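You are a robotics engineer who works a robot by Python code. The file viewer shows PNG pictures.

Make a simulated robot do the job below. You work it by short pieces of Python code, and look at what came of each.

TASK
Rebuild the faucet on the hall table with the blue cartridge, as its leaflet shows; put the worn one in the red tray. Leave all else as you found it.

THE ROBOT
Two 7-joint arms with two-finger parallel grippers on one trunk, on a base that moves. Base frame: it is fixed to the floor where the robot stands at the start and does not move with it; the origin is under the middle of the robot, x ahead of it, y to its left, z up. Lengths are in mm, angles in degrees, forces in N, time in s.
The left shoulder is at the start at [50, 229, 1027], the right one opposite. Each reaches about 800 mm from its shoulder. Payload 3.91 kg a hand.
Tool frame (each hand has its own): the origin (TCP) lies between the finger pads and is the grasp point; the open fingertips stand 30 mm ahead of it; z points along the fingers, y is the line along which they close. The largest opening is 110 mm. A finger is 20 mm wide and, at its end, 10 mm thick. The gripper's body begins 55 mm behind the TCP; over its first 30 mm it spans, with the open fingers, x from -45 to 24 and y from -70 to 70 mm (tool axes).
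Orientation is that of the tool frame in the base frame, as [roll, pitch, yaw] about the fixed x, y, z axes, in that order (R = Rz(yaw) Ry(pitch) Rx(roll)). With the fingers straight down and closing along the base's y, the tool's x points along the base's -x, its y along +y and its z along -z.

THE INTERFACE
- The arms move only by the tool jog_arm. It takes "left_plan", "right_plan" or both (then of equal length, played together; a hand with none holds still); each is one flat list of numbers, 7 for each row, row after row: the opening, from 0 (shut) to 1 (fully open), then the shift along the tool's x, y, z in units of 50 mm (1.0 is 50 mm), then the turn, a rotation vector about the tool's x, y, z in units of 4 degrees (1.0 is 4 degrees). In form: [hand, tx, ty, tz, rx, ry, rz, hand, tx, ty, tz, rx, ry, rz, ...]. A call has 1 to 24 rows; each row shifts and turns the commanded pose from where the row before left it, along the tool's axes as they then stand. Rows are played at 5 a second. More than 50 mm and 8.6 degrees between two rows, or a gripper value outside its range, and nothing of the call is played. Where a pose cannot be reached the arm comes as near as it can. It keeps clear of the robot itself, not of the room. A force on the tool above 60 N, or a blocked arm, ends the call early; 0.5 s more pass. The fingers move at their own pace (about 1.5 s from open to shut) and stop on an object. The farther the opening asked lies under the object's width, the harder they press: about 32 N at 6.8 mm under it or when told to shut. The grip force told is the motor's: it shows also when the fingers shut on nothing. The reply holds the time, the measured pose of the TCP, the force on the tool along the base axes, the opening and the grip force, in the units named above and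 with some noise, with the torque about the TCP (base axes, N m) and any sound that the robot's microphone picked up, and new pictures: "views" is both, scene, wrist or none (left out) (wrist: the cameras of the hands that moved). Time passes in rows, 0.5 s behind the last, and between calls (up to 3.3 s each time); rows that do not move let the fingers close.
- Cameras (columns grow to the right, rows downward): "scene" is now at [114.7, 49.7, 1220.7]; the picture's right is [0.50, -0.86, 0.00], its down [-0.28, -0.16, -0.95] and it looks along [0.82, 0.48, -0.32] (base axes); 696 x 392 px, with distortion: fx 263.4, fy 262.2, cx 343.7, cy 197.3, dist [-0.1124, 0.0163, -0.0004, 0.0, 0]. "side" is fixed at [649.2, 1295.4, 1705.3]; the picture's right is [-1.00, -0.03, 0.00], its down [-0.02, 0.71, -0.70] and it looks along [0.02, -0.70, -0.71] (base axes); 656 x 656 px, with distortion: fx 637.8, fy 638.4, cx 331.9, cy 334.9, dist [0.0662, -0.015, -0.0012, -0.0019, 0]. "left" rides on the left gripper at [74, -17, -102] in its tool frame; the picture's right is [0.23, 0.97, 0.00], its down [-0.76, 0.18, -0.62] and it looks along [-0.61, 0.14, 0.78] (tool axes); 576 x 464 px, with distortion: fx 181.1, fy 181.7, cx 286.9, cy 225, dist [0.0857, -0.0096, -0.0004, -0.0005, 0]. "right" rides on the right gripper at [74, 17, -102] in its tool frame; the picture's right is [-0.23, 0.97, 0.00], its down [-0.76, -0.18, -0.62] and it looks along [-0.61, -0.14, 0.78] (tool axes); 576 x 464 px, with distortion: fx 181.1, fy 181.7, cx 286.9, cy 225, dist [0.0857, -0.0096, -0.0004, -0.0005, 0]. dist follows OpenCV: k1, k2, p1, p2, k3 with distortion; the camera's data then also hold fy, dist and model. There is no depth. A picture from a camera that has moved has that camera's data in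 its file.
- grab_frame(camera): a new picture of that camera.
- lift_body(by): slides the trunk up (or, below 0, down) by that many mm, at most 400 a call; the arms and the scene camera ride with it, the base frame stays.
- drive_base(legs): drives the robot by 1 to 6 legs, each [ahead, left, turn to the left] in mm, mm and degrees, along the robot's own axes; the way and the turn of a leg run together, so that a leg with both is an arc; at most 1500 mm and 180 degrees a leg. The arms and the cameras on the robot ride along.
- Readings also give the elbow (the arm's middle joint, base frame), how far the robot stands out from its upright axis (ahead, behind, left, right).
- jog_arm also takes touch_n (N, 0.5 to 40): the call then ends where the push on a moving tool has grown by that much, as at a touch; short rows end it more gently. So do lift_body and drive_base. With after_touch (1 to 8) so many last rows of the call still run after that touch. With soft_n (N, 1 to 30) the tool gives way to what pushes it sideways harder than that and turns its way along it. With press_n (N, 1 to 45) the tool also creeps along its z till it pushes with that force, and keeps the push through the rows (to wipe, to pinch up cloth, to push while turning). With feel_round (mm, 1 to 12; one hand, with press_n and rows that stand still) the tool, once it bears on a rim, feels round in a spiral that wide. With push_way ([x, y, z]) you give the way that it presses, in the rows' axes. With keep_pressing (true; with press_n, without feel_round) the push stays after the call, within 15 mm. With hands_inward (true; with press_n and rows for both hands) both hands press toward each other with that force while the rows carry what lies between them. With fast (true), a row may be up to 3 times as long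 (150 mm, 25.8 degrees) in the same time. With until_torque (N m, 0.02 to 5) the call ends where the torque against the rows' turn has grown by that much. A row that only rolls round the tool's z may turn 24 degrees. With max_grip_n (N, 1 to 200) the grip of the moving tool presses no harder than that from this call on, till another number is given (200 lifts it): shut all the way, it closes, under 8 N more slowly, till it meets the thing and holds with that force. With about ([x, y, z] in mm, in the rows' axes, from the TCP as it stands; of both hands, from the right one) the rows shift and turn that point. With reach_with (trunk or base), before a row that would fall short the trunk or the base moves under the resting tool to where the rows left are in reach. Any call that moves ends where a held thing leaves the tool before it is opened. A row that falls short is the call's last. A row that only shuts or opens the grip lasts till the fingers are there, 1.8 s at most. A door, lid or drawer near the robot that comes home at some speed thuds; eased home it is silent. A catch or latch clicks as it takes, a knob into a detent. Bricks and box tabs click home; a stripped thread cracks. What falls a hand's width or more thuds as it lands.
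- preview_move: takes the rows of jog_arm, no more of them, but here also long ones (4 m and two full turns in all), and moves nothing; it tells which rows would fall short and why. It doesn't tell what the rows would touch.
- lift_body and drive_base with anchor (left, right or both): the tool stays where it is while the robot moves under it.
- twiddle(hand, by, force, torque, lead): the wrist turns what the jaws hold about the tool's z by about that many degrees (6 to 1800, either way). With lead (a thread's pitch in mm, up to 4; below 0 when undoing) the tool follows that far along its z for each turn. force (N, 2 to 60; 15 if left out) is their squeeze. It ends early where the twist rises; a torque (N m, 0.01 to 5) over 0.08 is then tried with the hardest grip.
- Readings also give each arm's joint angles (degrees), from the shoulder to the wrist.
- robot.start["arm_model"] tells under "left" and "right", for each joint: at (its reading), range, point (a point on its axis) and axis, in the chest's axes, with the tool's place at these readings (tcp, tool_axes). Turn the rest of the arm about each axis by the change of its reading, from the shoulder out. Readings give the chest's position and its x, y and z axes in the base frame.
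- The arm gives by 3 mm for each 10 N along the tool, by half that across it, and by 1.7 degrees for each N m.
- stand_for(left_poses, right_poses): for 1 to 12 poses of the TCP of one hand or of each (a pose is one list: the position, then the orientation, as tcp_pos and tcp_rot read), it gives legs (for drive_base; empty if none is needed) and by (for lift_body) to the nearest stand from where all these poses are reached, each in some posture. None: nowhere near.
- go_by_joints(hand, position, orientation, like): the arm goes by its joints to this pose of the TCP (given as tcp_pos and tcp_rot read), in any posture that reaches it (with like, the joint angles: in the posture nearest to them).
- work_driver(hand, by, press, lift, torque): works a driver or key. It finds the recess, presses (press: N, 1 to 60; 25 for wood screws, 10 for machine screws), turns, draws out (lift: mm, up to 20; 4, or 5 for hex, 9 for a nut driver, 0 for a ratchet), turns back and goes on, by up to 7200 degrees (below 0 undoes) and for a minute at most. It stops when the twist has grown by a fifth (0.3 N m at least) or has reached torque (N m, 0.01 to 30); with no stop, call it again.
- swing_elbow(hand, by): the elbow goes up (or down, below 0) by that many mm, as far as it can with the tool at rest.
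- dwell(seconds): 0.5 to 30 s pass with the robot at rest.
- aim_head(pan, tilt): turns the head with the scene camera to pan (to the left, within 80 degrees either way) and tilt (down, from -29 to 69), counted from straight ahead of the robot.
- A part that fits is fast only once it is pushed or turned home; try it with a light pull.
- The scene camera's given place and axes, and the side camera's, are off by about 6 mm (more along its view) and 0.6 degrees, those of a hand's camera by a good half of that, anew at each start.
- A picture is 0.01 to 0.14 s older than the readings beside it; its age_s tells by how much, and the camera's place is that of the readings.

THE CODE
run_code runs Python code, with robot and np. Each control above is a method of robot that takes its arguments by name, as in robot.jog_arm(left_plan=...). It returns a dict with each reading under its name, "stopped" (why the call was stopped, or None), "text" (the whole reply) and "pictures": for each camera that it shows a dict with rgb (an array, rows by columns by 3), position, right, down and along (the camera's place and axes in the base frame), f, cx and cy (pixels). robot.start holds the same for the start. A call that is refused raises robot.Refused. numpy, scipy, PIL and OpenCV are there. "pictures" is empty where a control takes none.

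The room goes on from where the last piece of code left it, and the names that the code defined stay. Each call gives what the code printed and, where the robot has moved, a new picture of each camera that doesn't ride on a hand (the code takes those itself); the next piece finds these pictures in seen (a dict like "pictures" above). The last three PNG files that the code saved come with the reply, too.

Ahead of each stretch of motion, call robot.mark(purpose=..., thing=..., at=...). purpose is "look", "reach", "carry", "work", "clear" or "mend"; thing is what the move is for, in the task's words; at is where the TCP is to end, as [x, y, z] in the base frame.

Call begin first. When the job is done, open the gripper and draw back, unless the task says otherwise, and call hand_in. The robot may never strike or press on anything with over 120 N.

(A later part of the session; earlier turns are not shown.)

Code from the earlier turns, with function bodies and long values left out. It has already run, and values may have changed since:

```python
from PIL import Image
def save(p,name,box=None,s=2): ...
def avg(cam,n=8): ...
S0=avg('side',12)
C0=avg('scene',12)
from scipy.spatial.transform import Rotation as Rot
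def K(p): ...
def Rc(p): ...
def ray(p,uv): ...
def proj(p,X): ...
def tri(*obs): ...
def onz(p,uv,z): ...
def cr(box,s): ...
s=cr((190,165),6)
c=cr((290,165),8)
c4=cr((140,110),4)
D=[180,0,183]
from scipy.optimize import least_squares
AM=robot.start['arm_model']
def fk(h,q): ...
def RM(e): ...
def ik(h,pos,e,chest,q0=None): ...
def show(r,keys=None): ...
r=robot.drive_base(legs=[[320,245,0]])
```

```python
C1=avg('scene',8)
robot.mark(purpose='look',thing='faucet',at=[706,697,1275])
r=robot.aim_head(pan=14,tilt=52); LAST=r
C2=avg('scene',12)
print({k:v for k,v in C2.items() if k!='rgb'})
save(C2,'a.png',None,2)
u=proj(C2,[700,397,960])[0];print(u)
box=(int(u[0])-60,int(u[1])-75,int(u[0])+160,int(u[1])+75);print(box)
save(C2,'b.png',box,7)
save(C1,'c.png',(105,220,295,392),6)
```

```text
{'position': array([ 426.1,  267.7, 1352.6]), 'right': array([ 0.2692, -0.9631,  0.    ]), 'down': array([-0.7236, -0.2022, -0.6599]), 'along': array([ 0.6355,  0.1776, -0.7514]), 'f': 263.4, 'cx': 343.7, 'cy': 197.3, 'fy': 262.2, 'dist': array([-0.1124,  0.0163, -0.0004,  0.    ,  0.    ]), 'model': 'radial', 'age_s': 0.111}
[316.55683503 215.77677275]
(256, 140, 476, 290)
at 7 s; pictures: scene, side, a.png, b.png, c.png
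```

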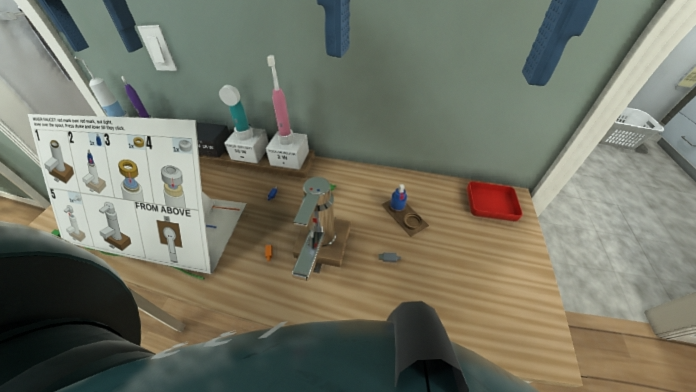

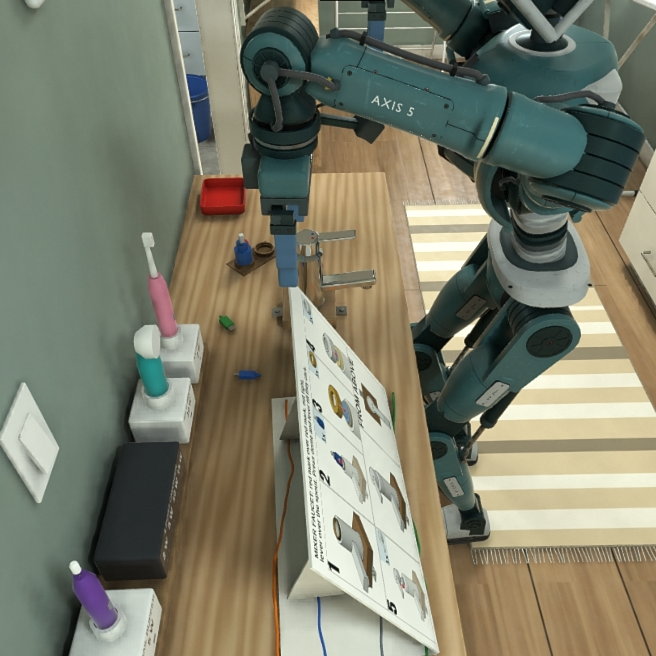

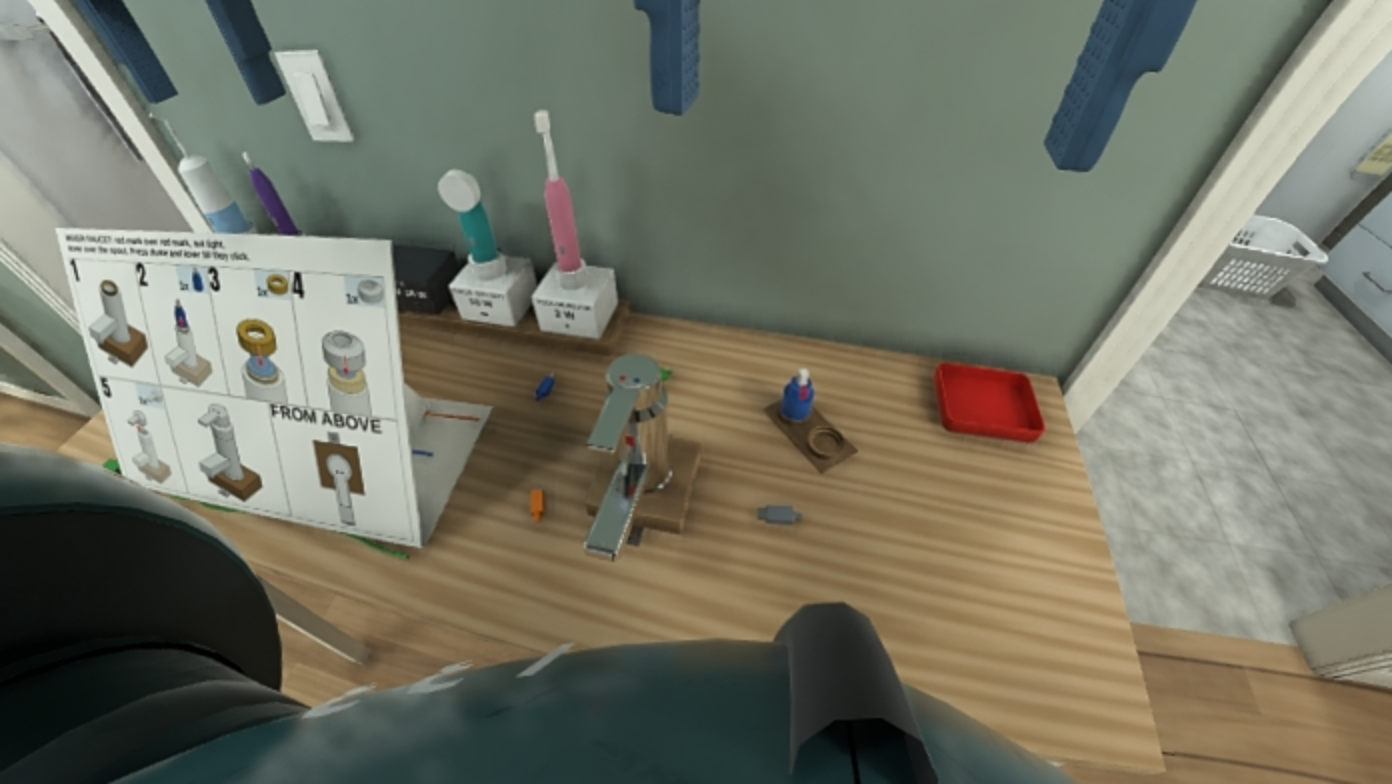

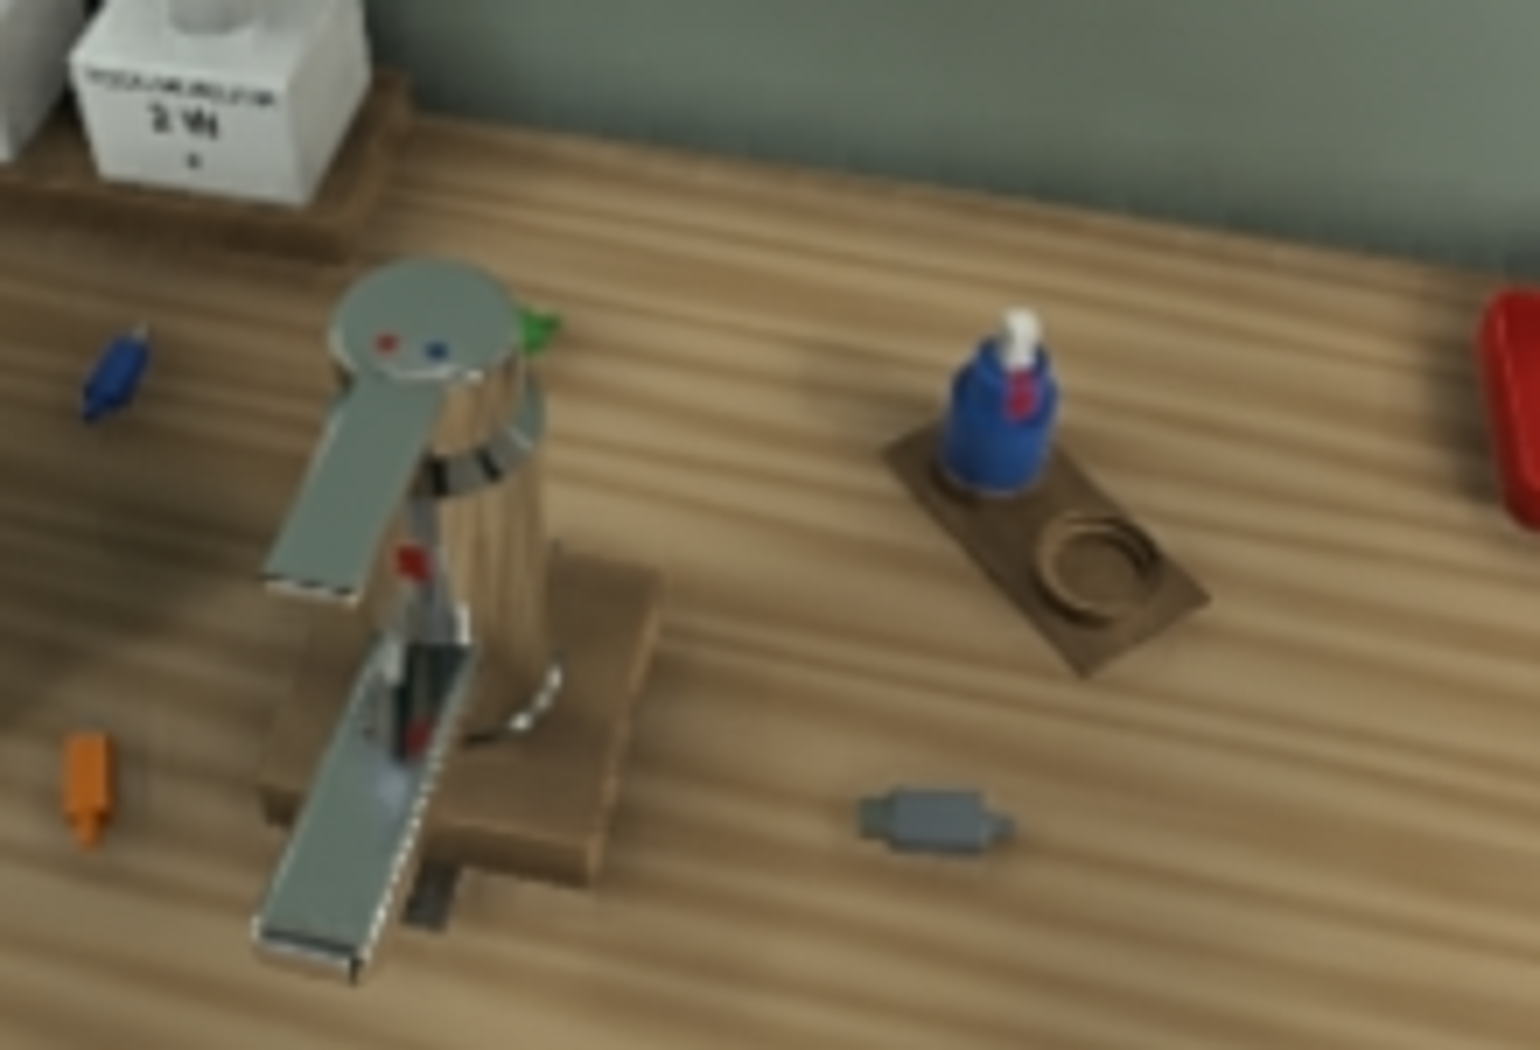

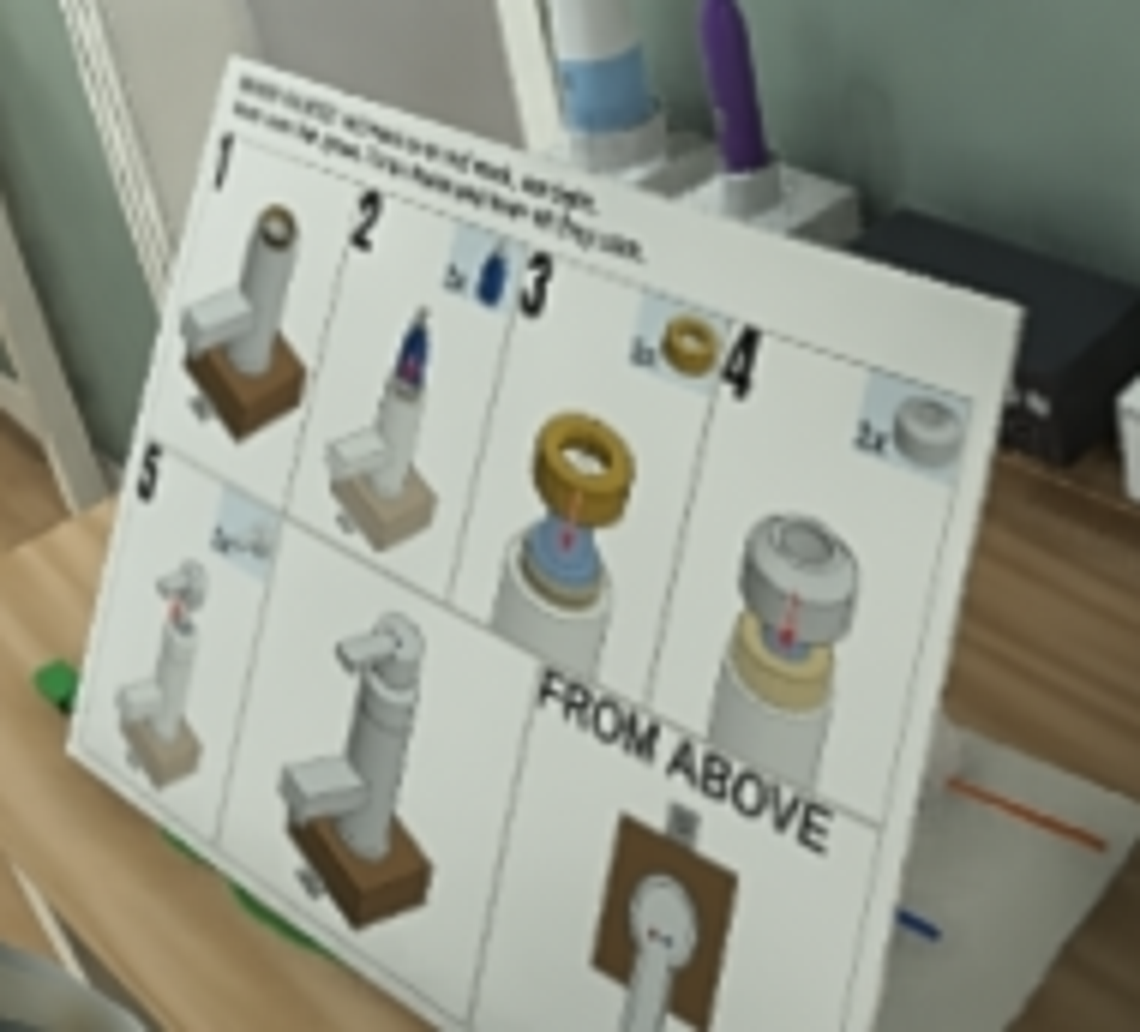

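```python
c2=cr((256,140),7)
for n,a,b in [('lever ctr',s(698,428),c2(425,320)),('red dot',s(736,438),c2(386,343)),('blue dot',s(735,413),c2(436,351)),('tipL',s(994,428),c2(266,574)),('tipR',s(990,389),c2(355,585)),('stem',s(306,417),c2(1021,320)),('sc',s(322,663),c2(883,456)),('sc2',s(556,521),c2(1086,678)),('mark',s(797,600),c2(412,563))]:
    print(n,tri((S0,a),(C2,b)))
print('hub edges',onz(C2,c2(329,330),1030),onz(C2,c2(521,315),1030),onz(S0,s(624,430),1030),onz(S0,s(774,428),1030))
from scipy.spatial.transform import Slerp
def pose(h): return np.array(LAST[h+'_tcp_pos'],float),RM(LAST[h+'_tcp_rot'])
def rows_from(p0,R0,Ps,Rs,Os):
    out=[];p,R=p0,R0
    for P_,R_,o in zip(Ps,Rs,Os):
        out+= [float(np.clip(o,0,1))]+list(R.T@(P_-p)/50)+list(np.degrees(Rot.from_matrix(R.T@R_).as_rotvec())/4);p,R=P_,R_
    return [float(x) for x in out]
def smooth(pts,rad):
    pts=[np.array(x,float) for x in pts];out=[pts[0]]
    for i in range(1,len(pts)-1):
        a,b,c_=pts[i-1],pts[i],pts[i+1];la,lc=np.linalg.norm(a-b),np.linalg.norm(c_-b)
        A=b+(a-b)/la*min(rad,la/2);C=b+(c_-b)/lc*min(rad,lc/2)
        for t in np.linspace(0,1,12): out.append((1-t)**2*A+2*t*(1-t)*b+t*t*C)
    out.append(pts[-1]);return np.array(out)
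def plan(h,wps,e,o,n=None,step=30,rad=30,o0=None,rspan=(0,1),hold=0,start=None):
    p0,R0=pose(h) if start is None else start;R1=R0 if e is None else RM(e)
    Pth=smooth([p0]+list(wps),rad);sd=np.r_[0,np.cumsum(np.linalg.norm(np.diff(Pth,axis=0),axis=1)+1e-9)]
    ang=np.degrees(Rot.from_matrix(R0.T@R1).magnitude())
    if n is None: n=int(min(24-hold,max(2,np.ceil(1.35*sd[-1]/step),np.ceil(1.35*ang/7/(rspan[1]-rspan[0])))))
    w=np.minimum(1,np.minimum(np.arange(1,n+1),np.arange(n,0,-1))/3.);u=np.cumsum(w)/w.sum()
    Ps=np.stack([np.interp(u*sd[-1],sd,Pth[:,k]) for k in range(3)],1)
    sl=Slerp([0,1],Rot.from_matrix([R0,R1]));Rs=sl(np.clip((u-rspan[0])/(rspan[1]-rspan[0]),0,1)).as_matrix()
    Os=[o/110]*n if o0 is None else list((o0+(o-o0)*u)/110)
    return rows_from(p0,R0,Ps,Rs,Os)+[o/110,0,0,0,0,0,0]*hold
def brief(r,h):
    print('t',r['time'],'stopped:',r['stopped']);
    for k in ['tcp_pos','tcp_rot','wrist_force','ft_torque','opening','grasp_force','joint angles','elbow']: print(' ',h,k,r.get(h+'_'+k))
    base=set(robot.start.keys())
    for k in r:
        if k not in base: print('  *',k,r[k])
def jog(h,rows,**kw):
    global LAST
    r=robot.jog_arm(**{h+'_plan':rows},**kw);LAST={**LAST,**r};brief(r,h);return r
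pl=plan('left',[[716,397,1240],[716,397,1095]],D,70,rad=90,n=16)
pr=plan('right',[[700,130,1170]],D,110,n=16)
print(robot.preview_move(left_plan=pl,right_plan=pr)['text'])
```

```text
lever ctr (array([ 715.6,  396.2, 1029.5]), [2.0, 2.0])
red dot (array([ 704.4,  402.1, 1030.8]), [1.8, 1.8])
blue dot (array([ 705.4,  389.8, 1030.5]), [1.7, 1.7])
tipL (array([ 629.8,  401.3, 1035.4]), [1.9, 1.9])
tipR (array([ 631.6,  382. , 1035.3]), [1.2, 1.2])
stem (array([859.3, 252.4, 924.4]), [0.6, 0.6])
sc (array([856.9, 288.6, 847. ]), [1.2, 1.2])
sc2 (array([782.5, 207.3, 846. ]), [1.6, 1.6])
mark (array([687.7, 395.2, 965.8]), [1.8, 1.8])
hub edges [ 703.3  417.5 1030. ] [ 720.6  374.2 1030. ] [ 738.6  396.3 1030. ] [ 695.2  394.1 1030. ]
every row is in reach
at 7 s; pictures: scene, side
```

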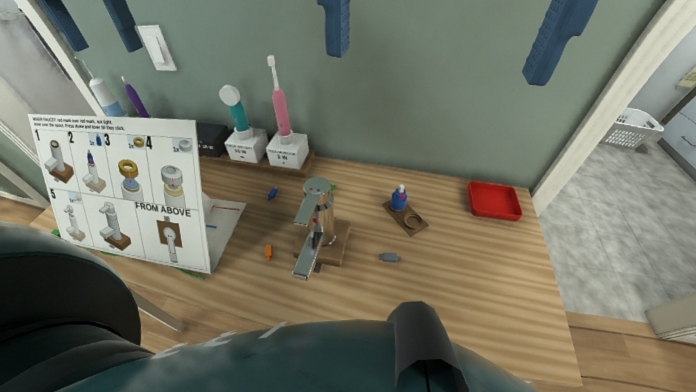

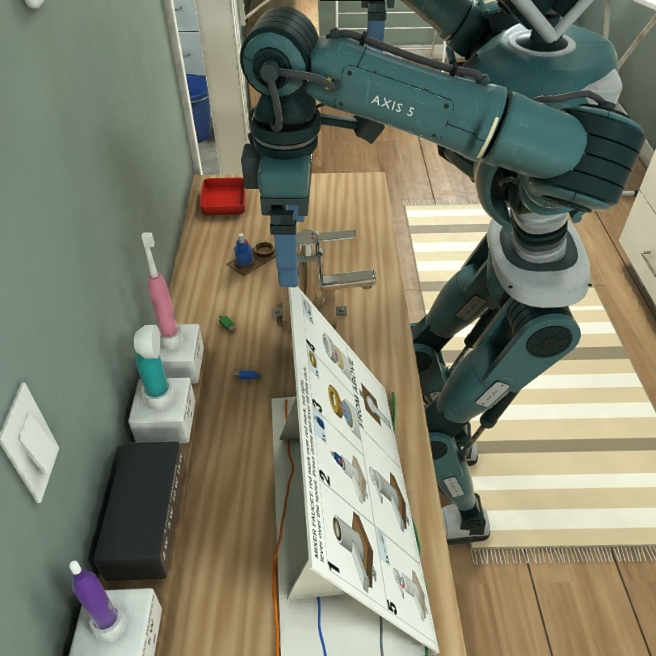

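```python
pl=plan('left',[[716,396,1190],[716,396,1085]],D,70,rad=70,n=15,o0=110)
t=robot.preview_move(left_plan=pl)['text'];print(t)
if t.startswith('every row'):
    robot.mark(purpose='reach',thing='lever',at=[716,396,1042])
    r=jog('left',pl)
    L1=avg('left',6);S1=avg('side',6);C3=avg('scene',6)
    save(L1,'a.png',(138,60,438,300),5);save(S1,'b.png',(250,160,390,300),7);save(C3,'c.png',(250,110,390,260),7)
```

```text
every row is in reach
t 10.6 stopped: None
  left tcp_pos [715.8, 395.6, 1084.0]
  left tcp_rot [-179.9, 0.1, -177.1]
  left wrist_force [0.5, -0.6, -0.7]
  left ft_torque [-0.03, 0.0, -0.01]
  left opening 69.9
  left grasp_force 0.2
  left joint angles [-49.6, 144.1, 54.3, 114.5, 116.6, -69.9, 66.4]
  left elbow [574.3, 642.8, 1366.9]
  * left joints allow a turn about the tool's z of [240.0, -100.0]
at 11 s; pictures: scene, side, a.png, b.png, c.png
```

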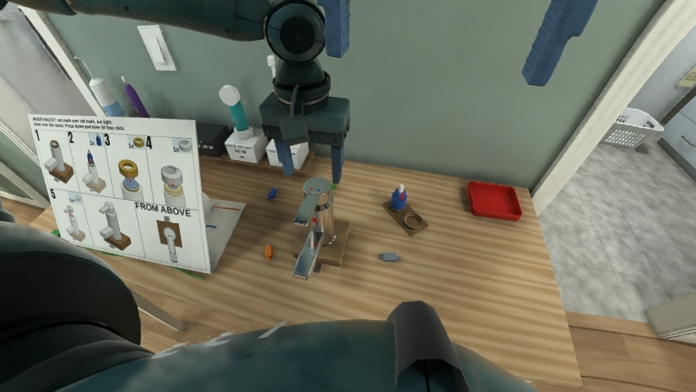

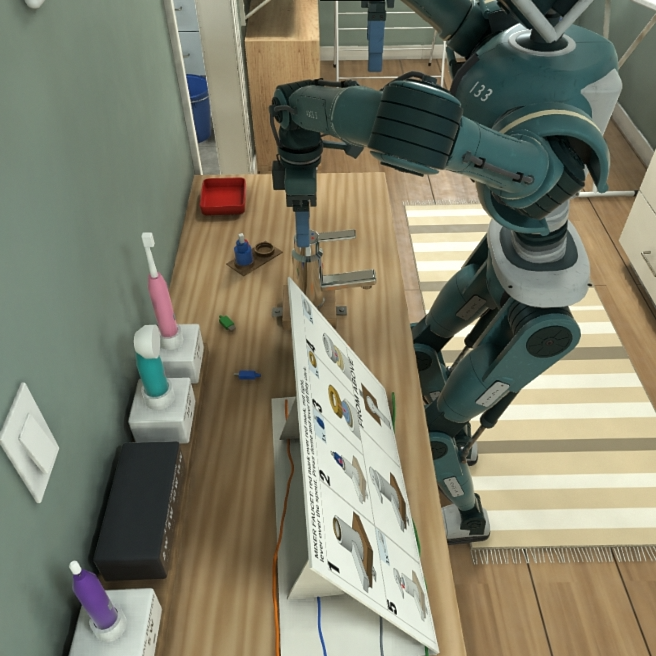

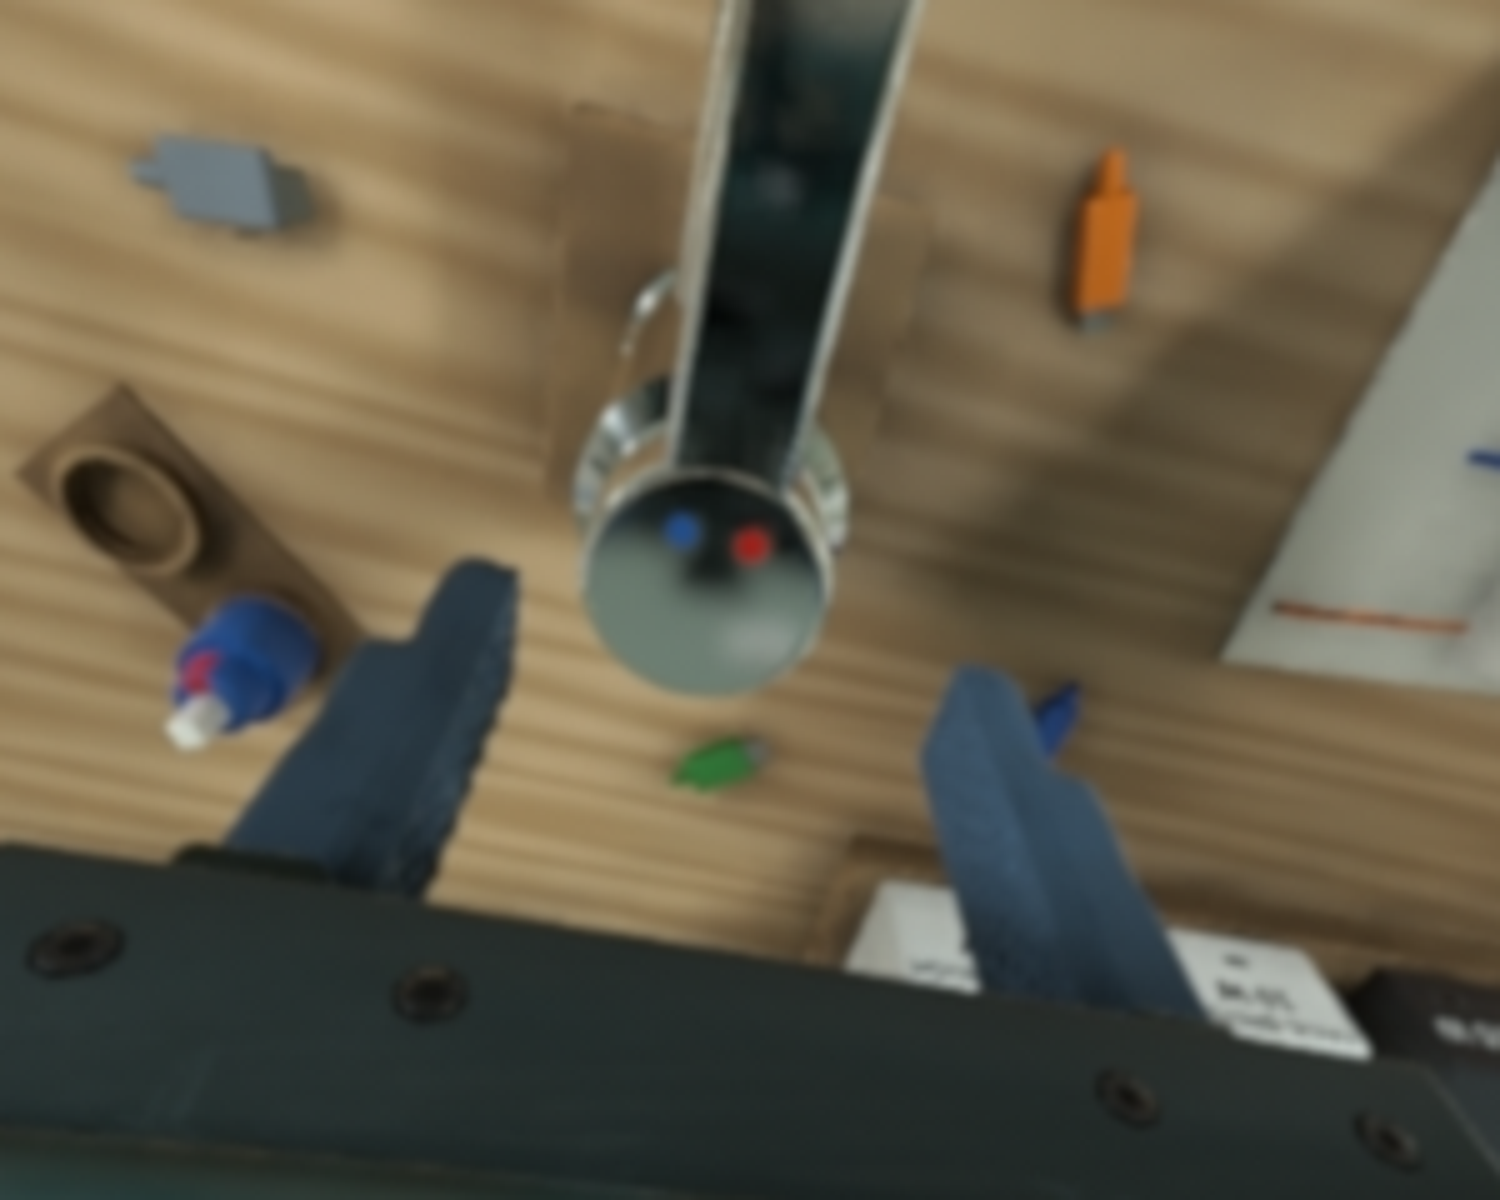

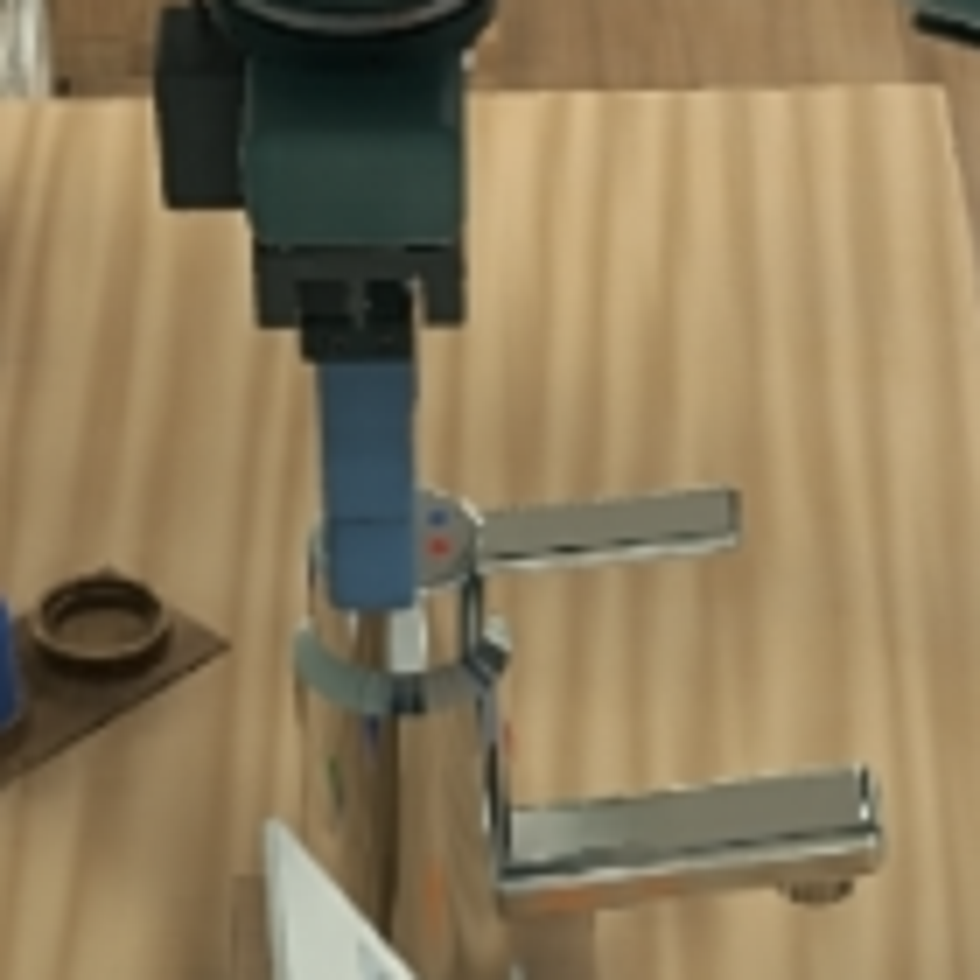

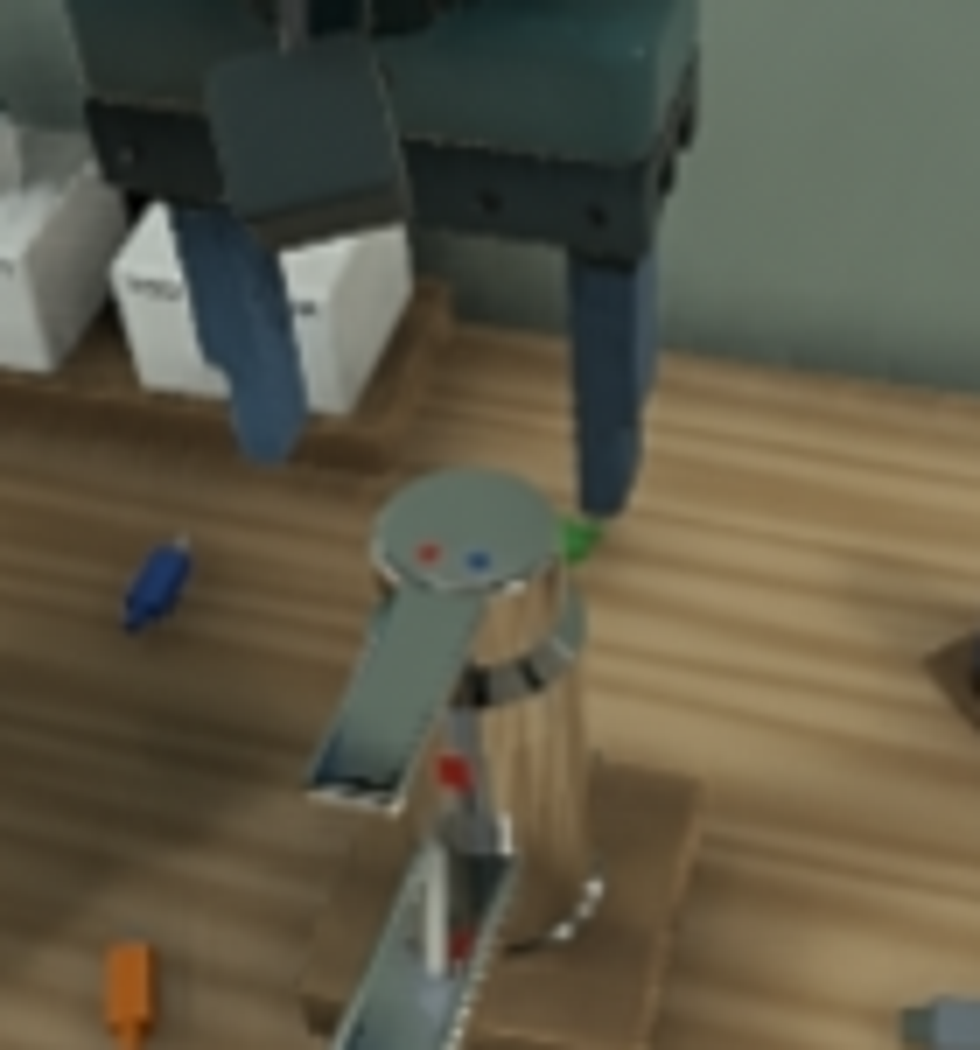

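```python
from PIL import ImageDraw
def circ(c_,r,z,n=48):
    t=np.linspace(0,2*np.pi,n+1);return np.c_[c_[0]+r*np.cos(t),c_[1]+r*np.sin(t),np.full(n+1,z)]
def fingers(h,st=None):
    st=st or LAST;p,R=np.array(st[h+'_tcp_pos']),RM(st[h+'_tcp_rot']);o=st[h+'_opening']/2;out=[]
    for sg in(1,-1):
        out.append(np.array([[10,sg*o,30],[10,sg*(o+10),30],[-10,sg*(o+10),30],[-10,sg*o,30],[10,sg*o,30],[10,sg*o,-30]])@R.T+p)
        out.append(np.array([[-10,sg*o,30],[-10,sg*o,-30]])@R.T+p)
    return out
def ov(p,name,lines,ctr=None,half=50,s=8,box=None,gam=1):
    if box is None:
        u=proj(p,ctr)[0];box=(int(u[0])-half,int(u[1])-half,int(u[0])+half,int(u[1])+half)
    im=Image.fromarray((255*(np.asarray(p['rgb'])/255.)**gam).astype(np.uint8)).crop(box);im=im.resize((im.width*s,im.height*s),Image.BICUBIC);d=ImageDraw.Draw(im)
    for i,l in enumerate(lines):
        uv=(proj(p,l)-np.array(box[:2])+.5)*s-.5;d.line([tuple(x) for x in uv],fill=(255,255,0) if len(l)<10 else (255,0,255),width=1)
    im.save(name);print(name,box,s);return cr(box,s)
l1=cr((138,60),5)
for n,a,b,d_ in [('red dot',s(736,438),c2(386,343),l1(751,547)),('blue dot',s(735,413),c2(436,351),l1(682,531)),('stem',s(306,417),c2(1021,320),l1(188,729)),('sc2',s(556,521),c2(1086,678),l1(122,382))]:
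    print(n,tri((S0,a),(L1,d_)),tri((C2,b),(L1,d_)),tri((S0,a),(C2,b),(L1,d_)))
F=fingers('left')+[circ((714,396),22,1030)]
ov(L1,'a.png',F,[716,396,1050],75,7);ov(S1,'b.png',F,[716,396,1050],45,10);ov(C3,'c.png',F,[716,396,1050],50,10)
```

```text
red dot (array([ 705.1,  392.7, 1024.4]), [1.4, 1.4]) (array([ 694.2,  394.1, 1043. ]), [4.0, 4.0]) (array([ 703.7,  397.6, 1029.1]), [2.4, 5.2, 5.4])
blue dot (array([ 705.9,  380.1, 1024. ]), [1.5, 1.5]) (array([ 694.6,  382.5, 1043.6]), [3.5, 3.5]) (array([ 704.4,  385.4, 1029.1]), [2.6, 5.0, 5.4])
stem (array([862.1, 238.8, 914.3]), [0.5, 0.5]) (array([838.7, 253.5, 943.3]), [0.6, 0.6]) (array([857.8, 248.6, 923.3]), [2.7, 4.2, 6.0])
sc2 (array([784.6, 192.5, 834.9]), [1.1, 1.1]) (array([770.7, 209. , 862.8]), [1.7, 1.7]) (array([781. , 204.3, 846.4]), [3.1, 3.7, 5.4])
a.png (212, 121, 362, 271) 7
b.png (261, 181, 351, 271) 10
c.png (266, 125, 366, 225) 10
at 11 s; pictures: a.png, b.png, c.png
```

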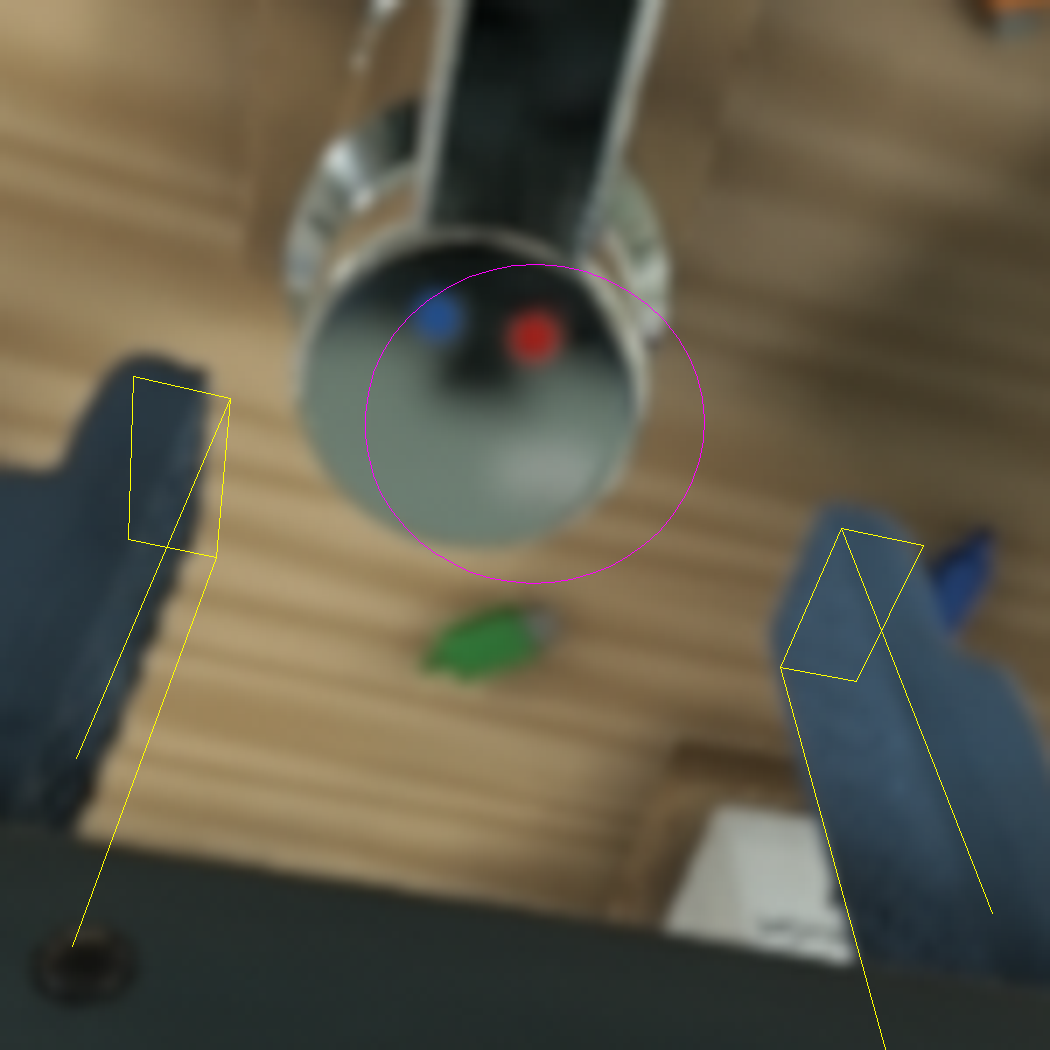

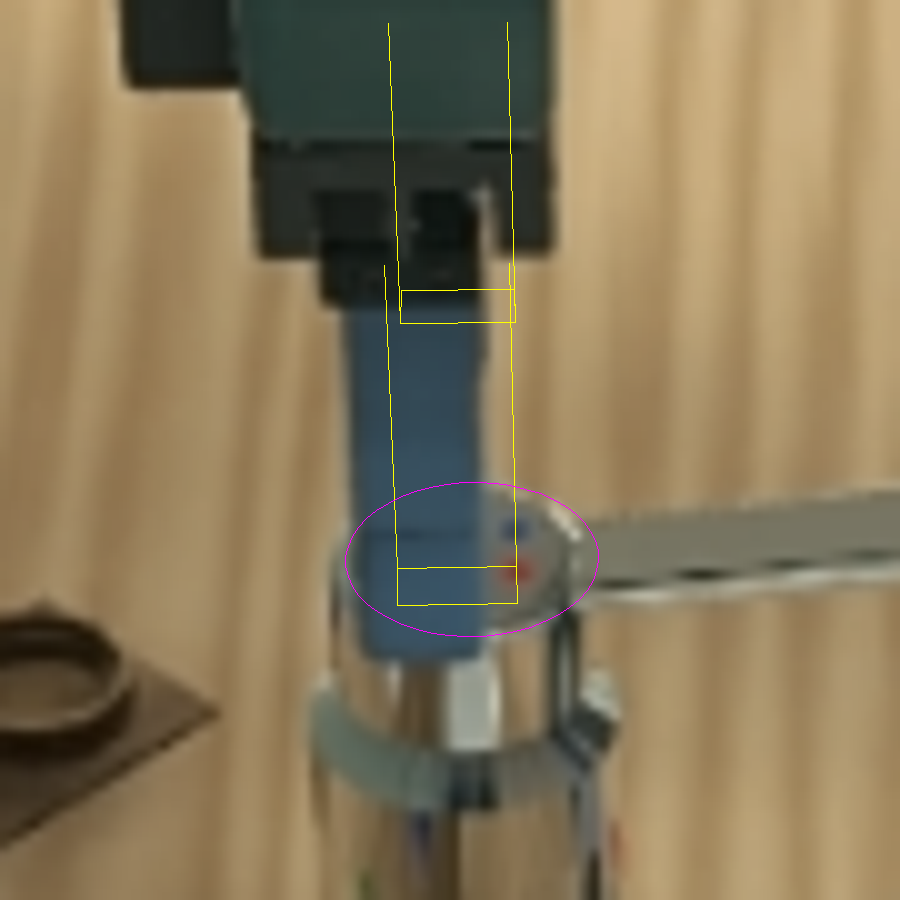

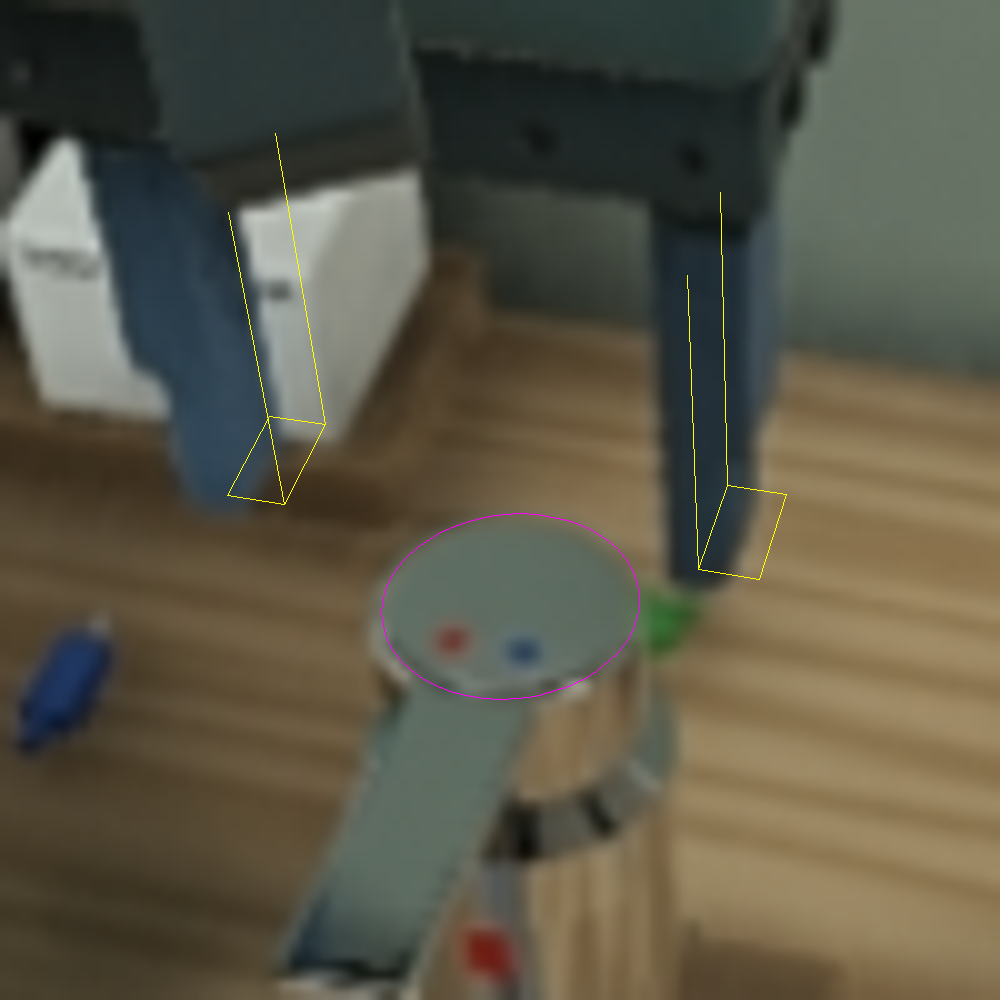

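```python
ST1=dict(LAST)
la=cr((212,121),7);sb=cr((261,181),10);cc=cr((266,125),10)
def tool(h,v,st): return np.array(st[h+'_tcp_pos'])+RM(st[h+'_tcp_rot'])@np.array(v,float)
KN=[('left',L1,la(210,373),tool('left',[10,-35,30],ST1)),('left',L1,la(826,503),tool('left',[10,35,30],ST1)),('left',L1,la(768,637),tool('left',[-10,35,30],ST1)),
    ('side',S1,sb(421,660),tool('left',[0,44,30],ST1)),
    ('scene',C3,cc(243,521),tool('left',[10,35,30],ST1)),('scene',C3,cc(670,583),tool('left',[10,-35,30],ST1)),('scene',C3,cc(286,440),tool('left',[-10,35,30],ST1))]
UN={'red':[('side',S0,s(736,438)),('scene',C3,cc(453,641)),('left',L1,la(534,337))],
 'blue':[('side',S0,s(735,413)),('scene',C3,cc(523,653)),('left',L1,la(437,316))],
 'stem':[('side',S0,s(306,417)),('scene',C2,c2(1021,320)),('left',L1,l1(188,729)),('scene',C0,c(947,355))],
 'sc2':[('side',S0,s(556,521)),('scene',C2,c2(1086,678)),('left',L1,l1(122,382)),('scene',C0,c(982,645))],
 'sc':[('side',S0,s(322,663)),('scene',C2,c2(883,456)),('scene',C0,c(840,517))],
 'sc3':[('side',S0,s(453,456)),('scene',C2,c2(1211,598)),('left',L1,l1(15,470))],
 'green':[('side',S0,s(215,938)),('scene',C0,c(545,424)),('left',L1,l1(716,765))],
 'orange':[('scene',C0,c(119,580)),('scene',C2,c2(87,772)),('left',L1,l1(1107,252))],
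 'lTR':[('side',S0,(289.3,276.8)),('scene',C0,c4(584,134)),('scene',C2,(195.5,120.3)),('scene',C1,cr((105,220),6)(1025,305))],
 'tc':[('side',S0,s(1168,44)),('scene',C0,(558,349)),('scene',C2,(581.5,384))],
}
CAMS=['side','scene','left','right'];CAL={k:np.zeros(6) for k in CAMS}
def fix(cam,p,v=None):
    v=CAL[cam] if v is None else v;R=Rc(p);q=dict(p);q['position']=np.array(p['position'])+R.T@v[:3]
    R2=Rot.from_rotvec(np.radians(v[3:])).as_matrix()@R;q['right'],q['down'],q['along']=R2;return q
def BA(verbose=True):
    names=list(UN);X0=np.array([tri(*[(p,uv) for _,p,uv in UN[n]])[0] for n in names])
    sig={'side':[4,4,6,.4,.4,.4],'scene':[4,4,6,.4,.4,.4],'left':[2,2,3,.25,.25,.25],'right':[2,2,3,.25,.25,.25]}
    def f(x):
        V={k:x[6*i:6*i+6] for i,k in enumerate(CAMS)};X=x[24:].reshape(-1,3);o=[V[k]/sig[k] for k in CAMS]
        for cam,p,uv,Y in KN:o.append((proj(fix(cam,p,V[cam]),Y)[0]-uv)/.6)
        for n,Y in zip(names,X):
            for cam,p,uv in UN[n]:o.append((proj(fix(cam,p,V[cam]),Y)[0]-uv)/.6)
        return np.concatenate(o)
    r=least_squares(f,np.r_[np.zeros(24),X0.ravel()],loss='soft_l1')
    for i,k in enumerate(CAMS):CAL[k]=r.x[6*i:6*i+6];print(k,CAL[k].round(2))
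    XX=dict(zip(names,r.x[24:].reshape(-1,3)))
    for n in names:print(n,XX[n].round(1))
    print('res',np.abs(r.fun[24:]*.6).max().round(2),np.sqrt(np.mean((r.fun[24:]*.6)**2)).round(2));return XX
XX=BA()
m=(XX['red']+XX['blue'])/2
def fitc(p,uvs,z):
    Q=np.array([onz(p,u,z)[:2] for u in uvs]);r=least_squares(lambda x:np.linalg.norm(Q-x[:2],axis=1)-x[2],[*Q.mean(0),20]);return r.x.round(1)
print(fitc(fix('left',L1),[la(298,390),la(475,548),la(648,385),la(475,225),la(345,500),la(600,500),la(345,270),la(600,275)],m[2]))
print(fitc(fix('side',S0),[s(624,430),s(774,428),s(698,384),s(698,476)],m[2]))
print(fitc(fix('scene',C3),[cc(371,618),cc(640,600),cc(510,515),cc(500,696)],m[2]))
```

```text
side [ 2.34 -6.8   1.47 -0.14 -0.17  0.08]
scene [ 5.62 -1.8   2.4  -0.05 -0.02 -0.04]
left [ 2.18  2.34 -1.39  0.38  0.17 -0.09]
right [ 0.  0. -0. -0. -0. -0.]
red [ 700.7  394.  1037.9]
blue [ 701.4  382.3 1037.8]
stem [852.7 248.2 933.3]
sc2 [777.3 205.3 857.9]
sc [851.  284.4 857.5]
sc3 [817.7 168.2 858.5]
green [867.  425.4 862.3]
orange [656.9 491.3 863.9]
lTR [ 722.3  600.2 1123.6]
tc [ 548.4 -122.   855.3]
res 1.27 0.33
[710.6 388.8  21.3]
[711.4 390.4  21.8]
[711.3 389.   21.7]
at 11 s; pictures: none, as the robot has not moved
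```

```python
robot.mark(purpose='reach',thing='lever',at=[711,389,1046])
pl=plan('left',[[711,389,1072],[711,389,1046]],D,60,n=5,rad=8,o0=70)+[0,0,0,0,0,0,0]*4
r=jog('left',pl)
def snap(h,ctr,extra=[],n=5,hs=(70,40,45),fing=True):
    global H_,S_,C_
    H_=avg(h,n);S_=avg('side',n);C_=avg('scene',n);F=(fingers(h) if fing else [])+extra
    return ov(fix(h,H_),'a.png',F,ctr,hs[0],max(2,1000//(2*hs[0]))),ov(fix('side',S_),'b.png',F,ctr,hs[1],800//(2*hs[1])),ov(fix('scene',C_),'c.png',F,ctr,hs[2],820//(2*hs[2]))
_=snap('left',[711,389,1020],[circ((711,389),22,1037)])
```

```text
t 13.2 stopped: None
  left tcp_pos [711.1, 389.7, 1046.2]
  left tcp_rot [-179.9, 0.1, -176.6]
  left wrist_force [-0.5, -0.7, -0.7]
  left ft_torque [0.02, 0.0, 0.0]
  left opening 44.3
  left grasp_force 31.5
  left joint angles [-52.8, 146.1, 51.6, 116.6, 112.4, -64.4, 70.4]
  left elbow [587.3, 633.4, 1360.3]
  * left_mean force [0.02, -0.13, 0.18]
  * right_mean force [-0.17, 0.31, -0.13]
  * left joints allow a turn about the tool's z of [240.0, -100.0]
a.png (216, 126, 356, 266) 7
b.png (266, 203, 346, 283) 10
c.png (271, 147, 361, 237) 9
at 13 s; pictures: scene, side, a.png, b.png, c.png
```

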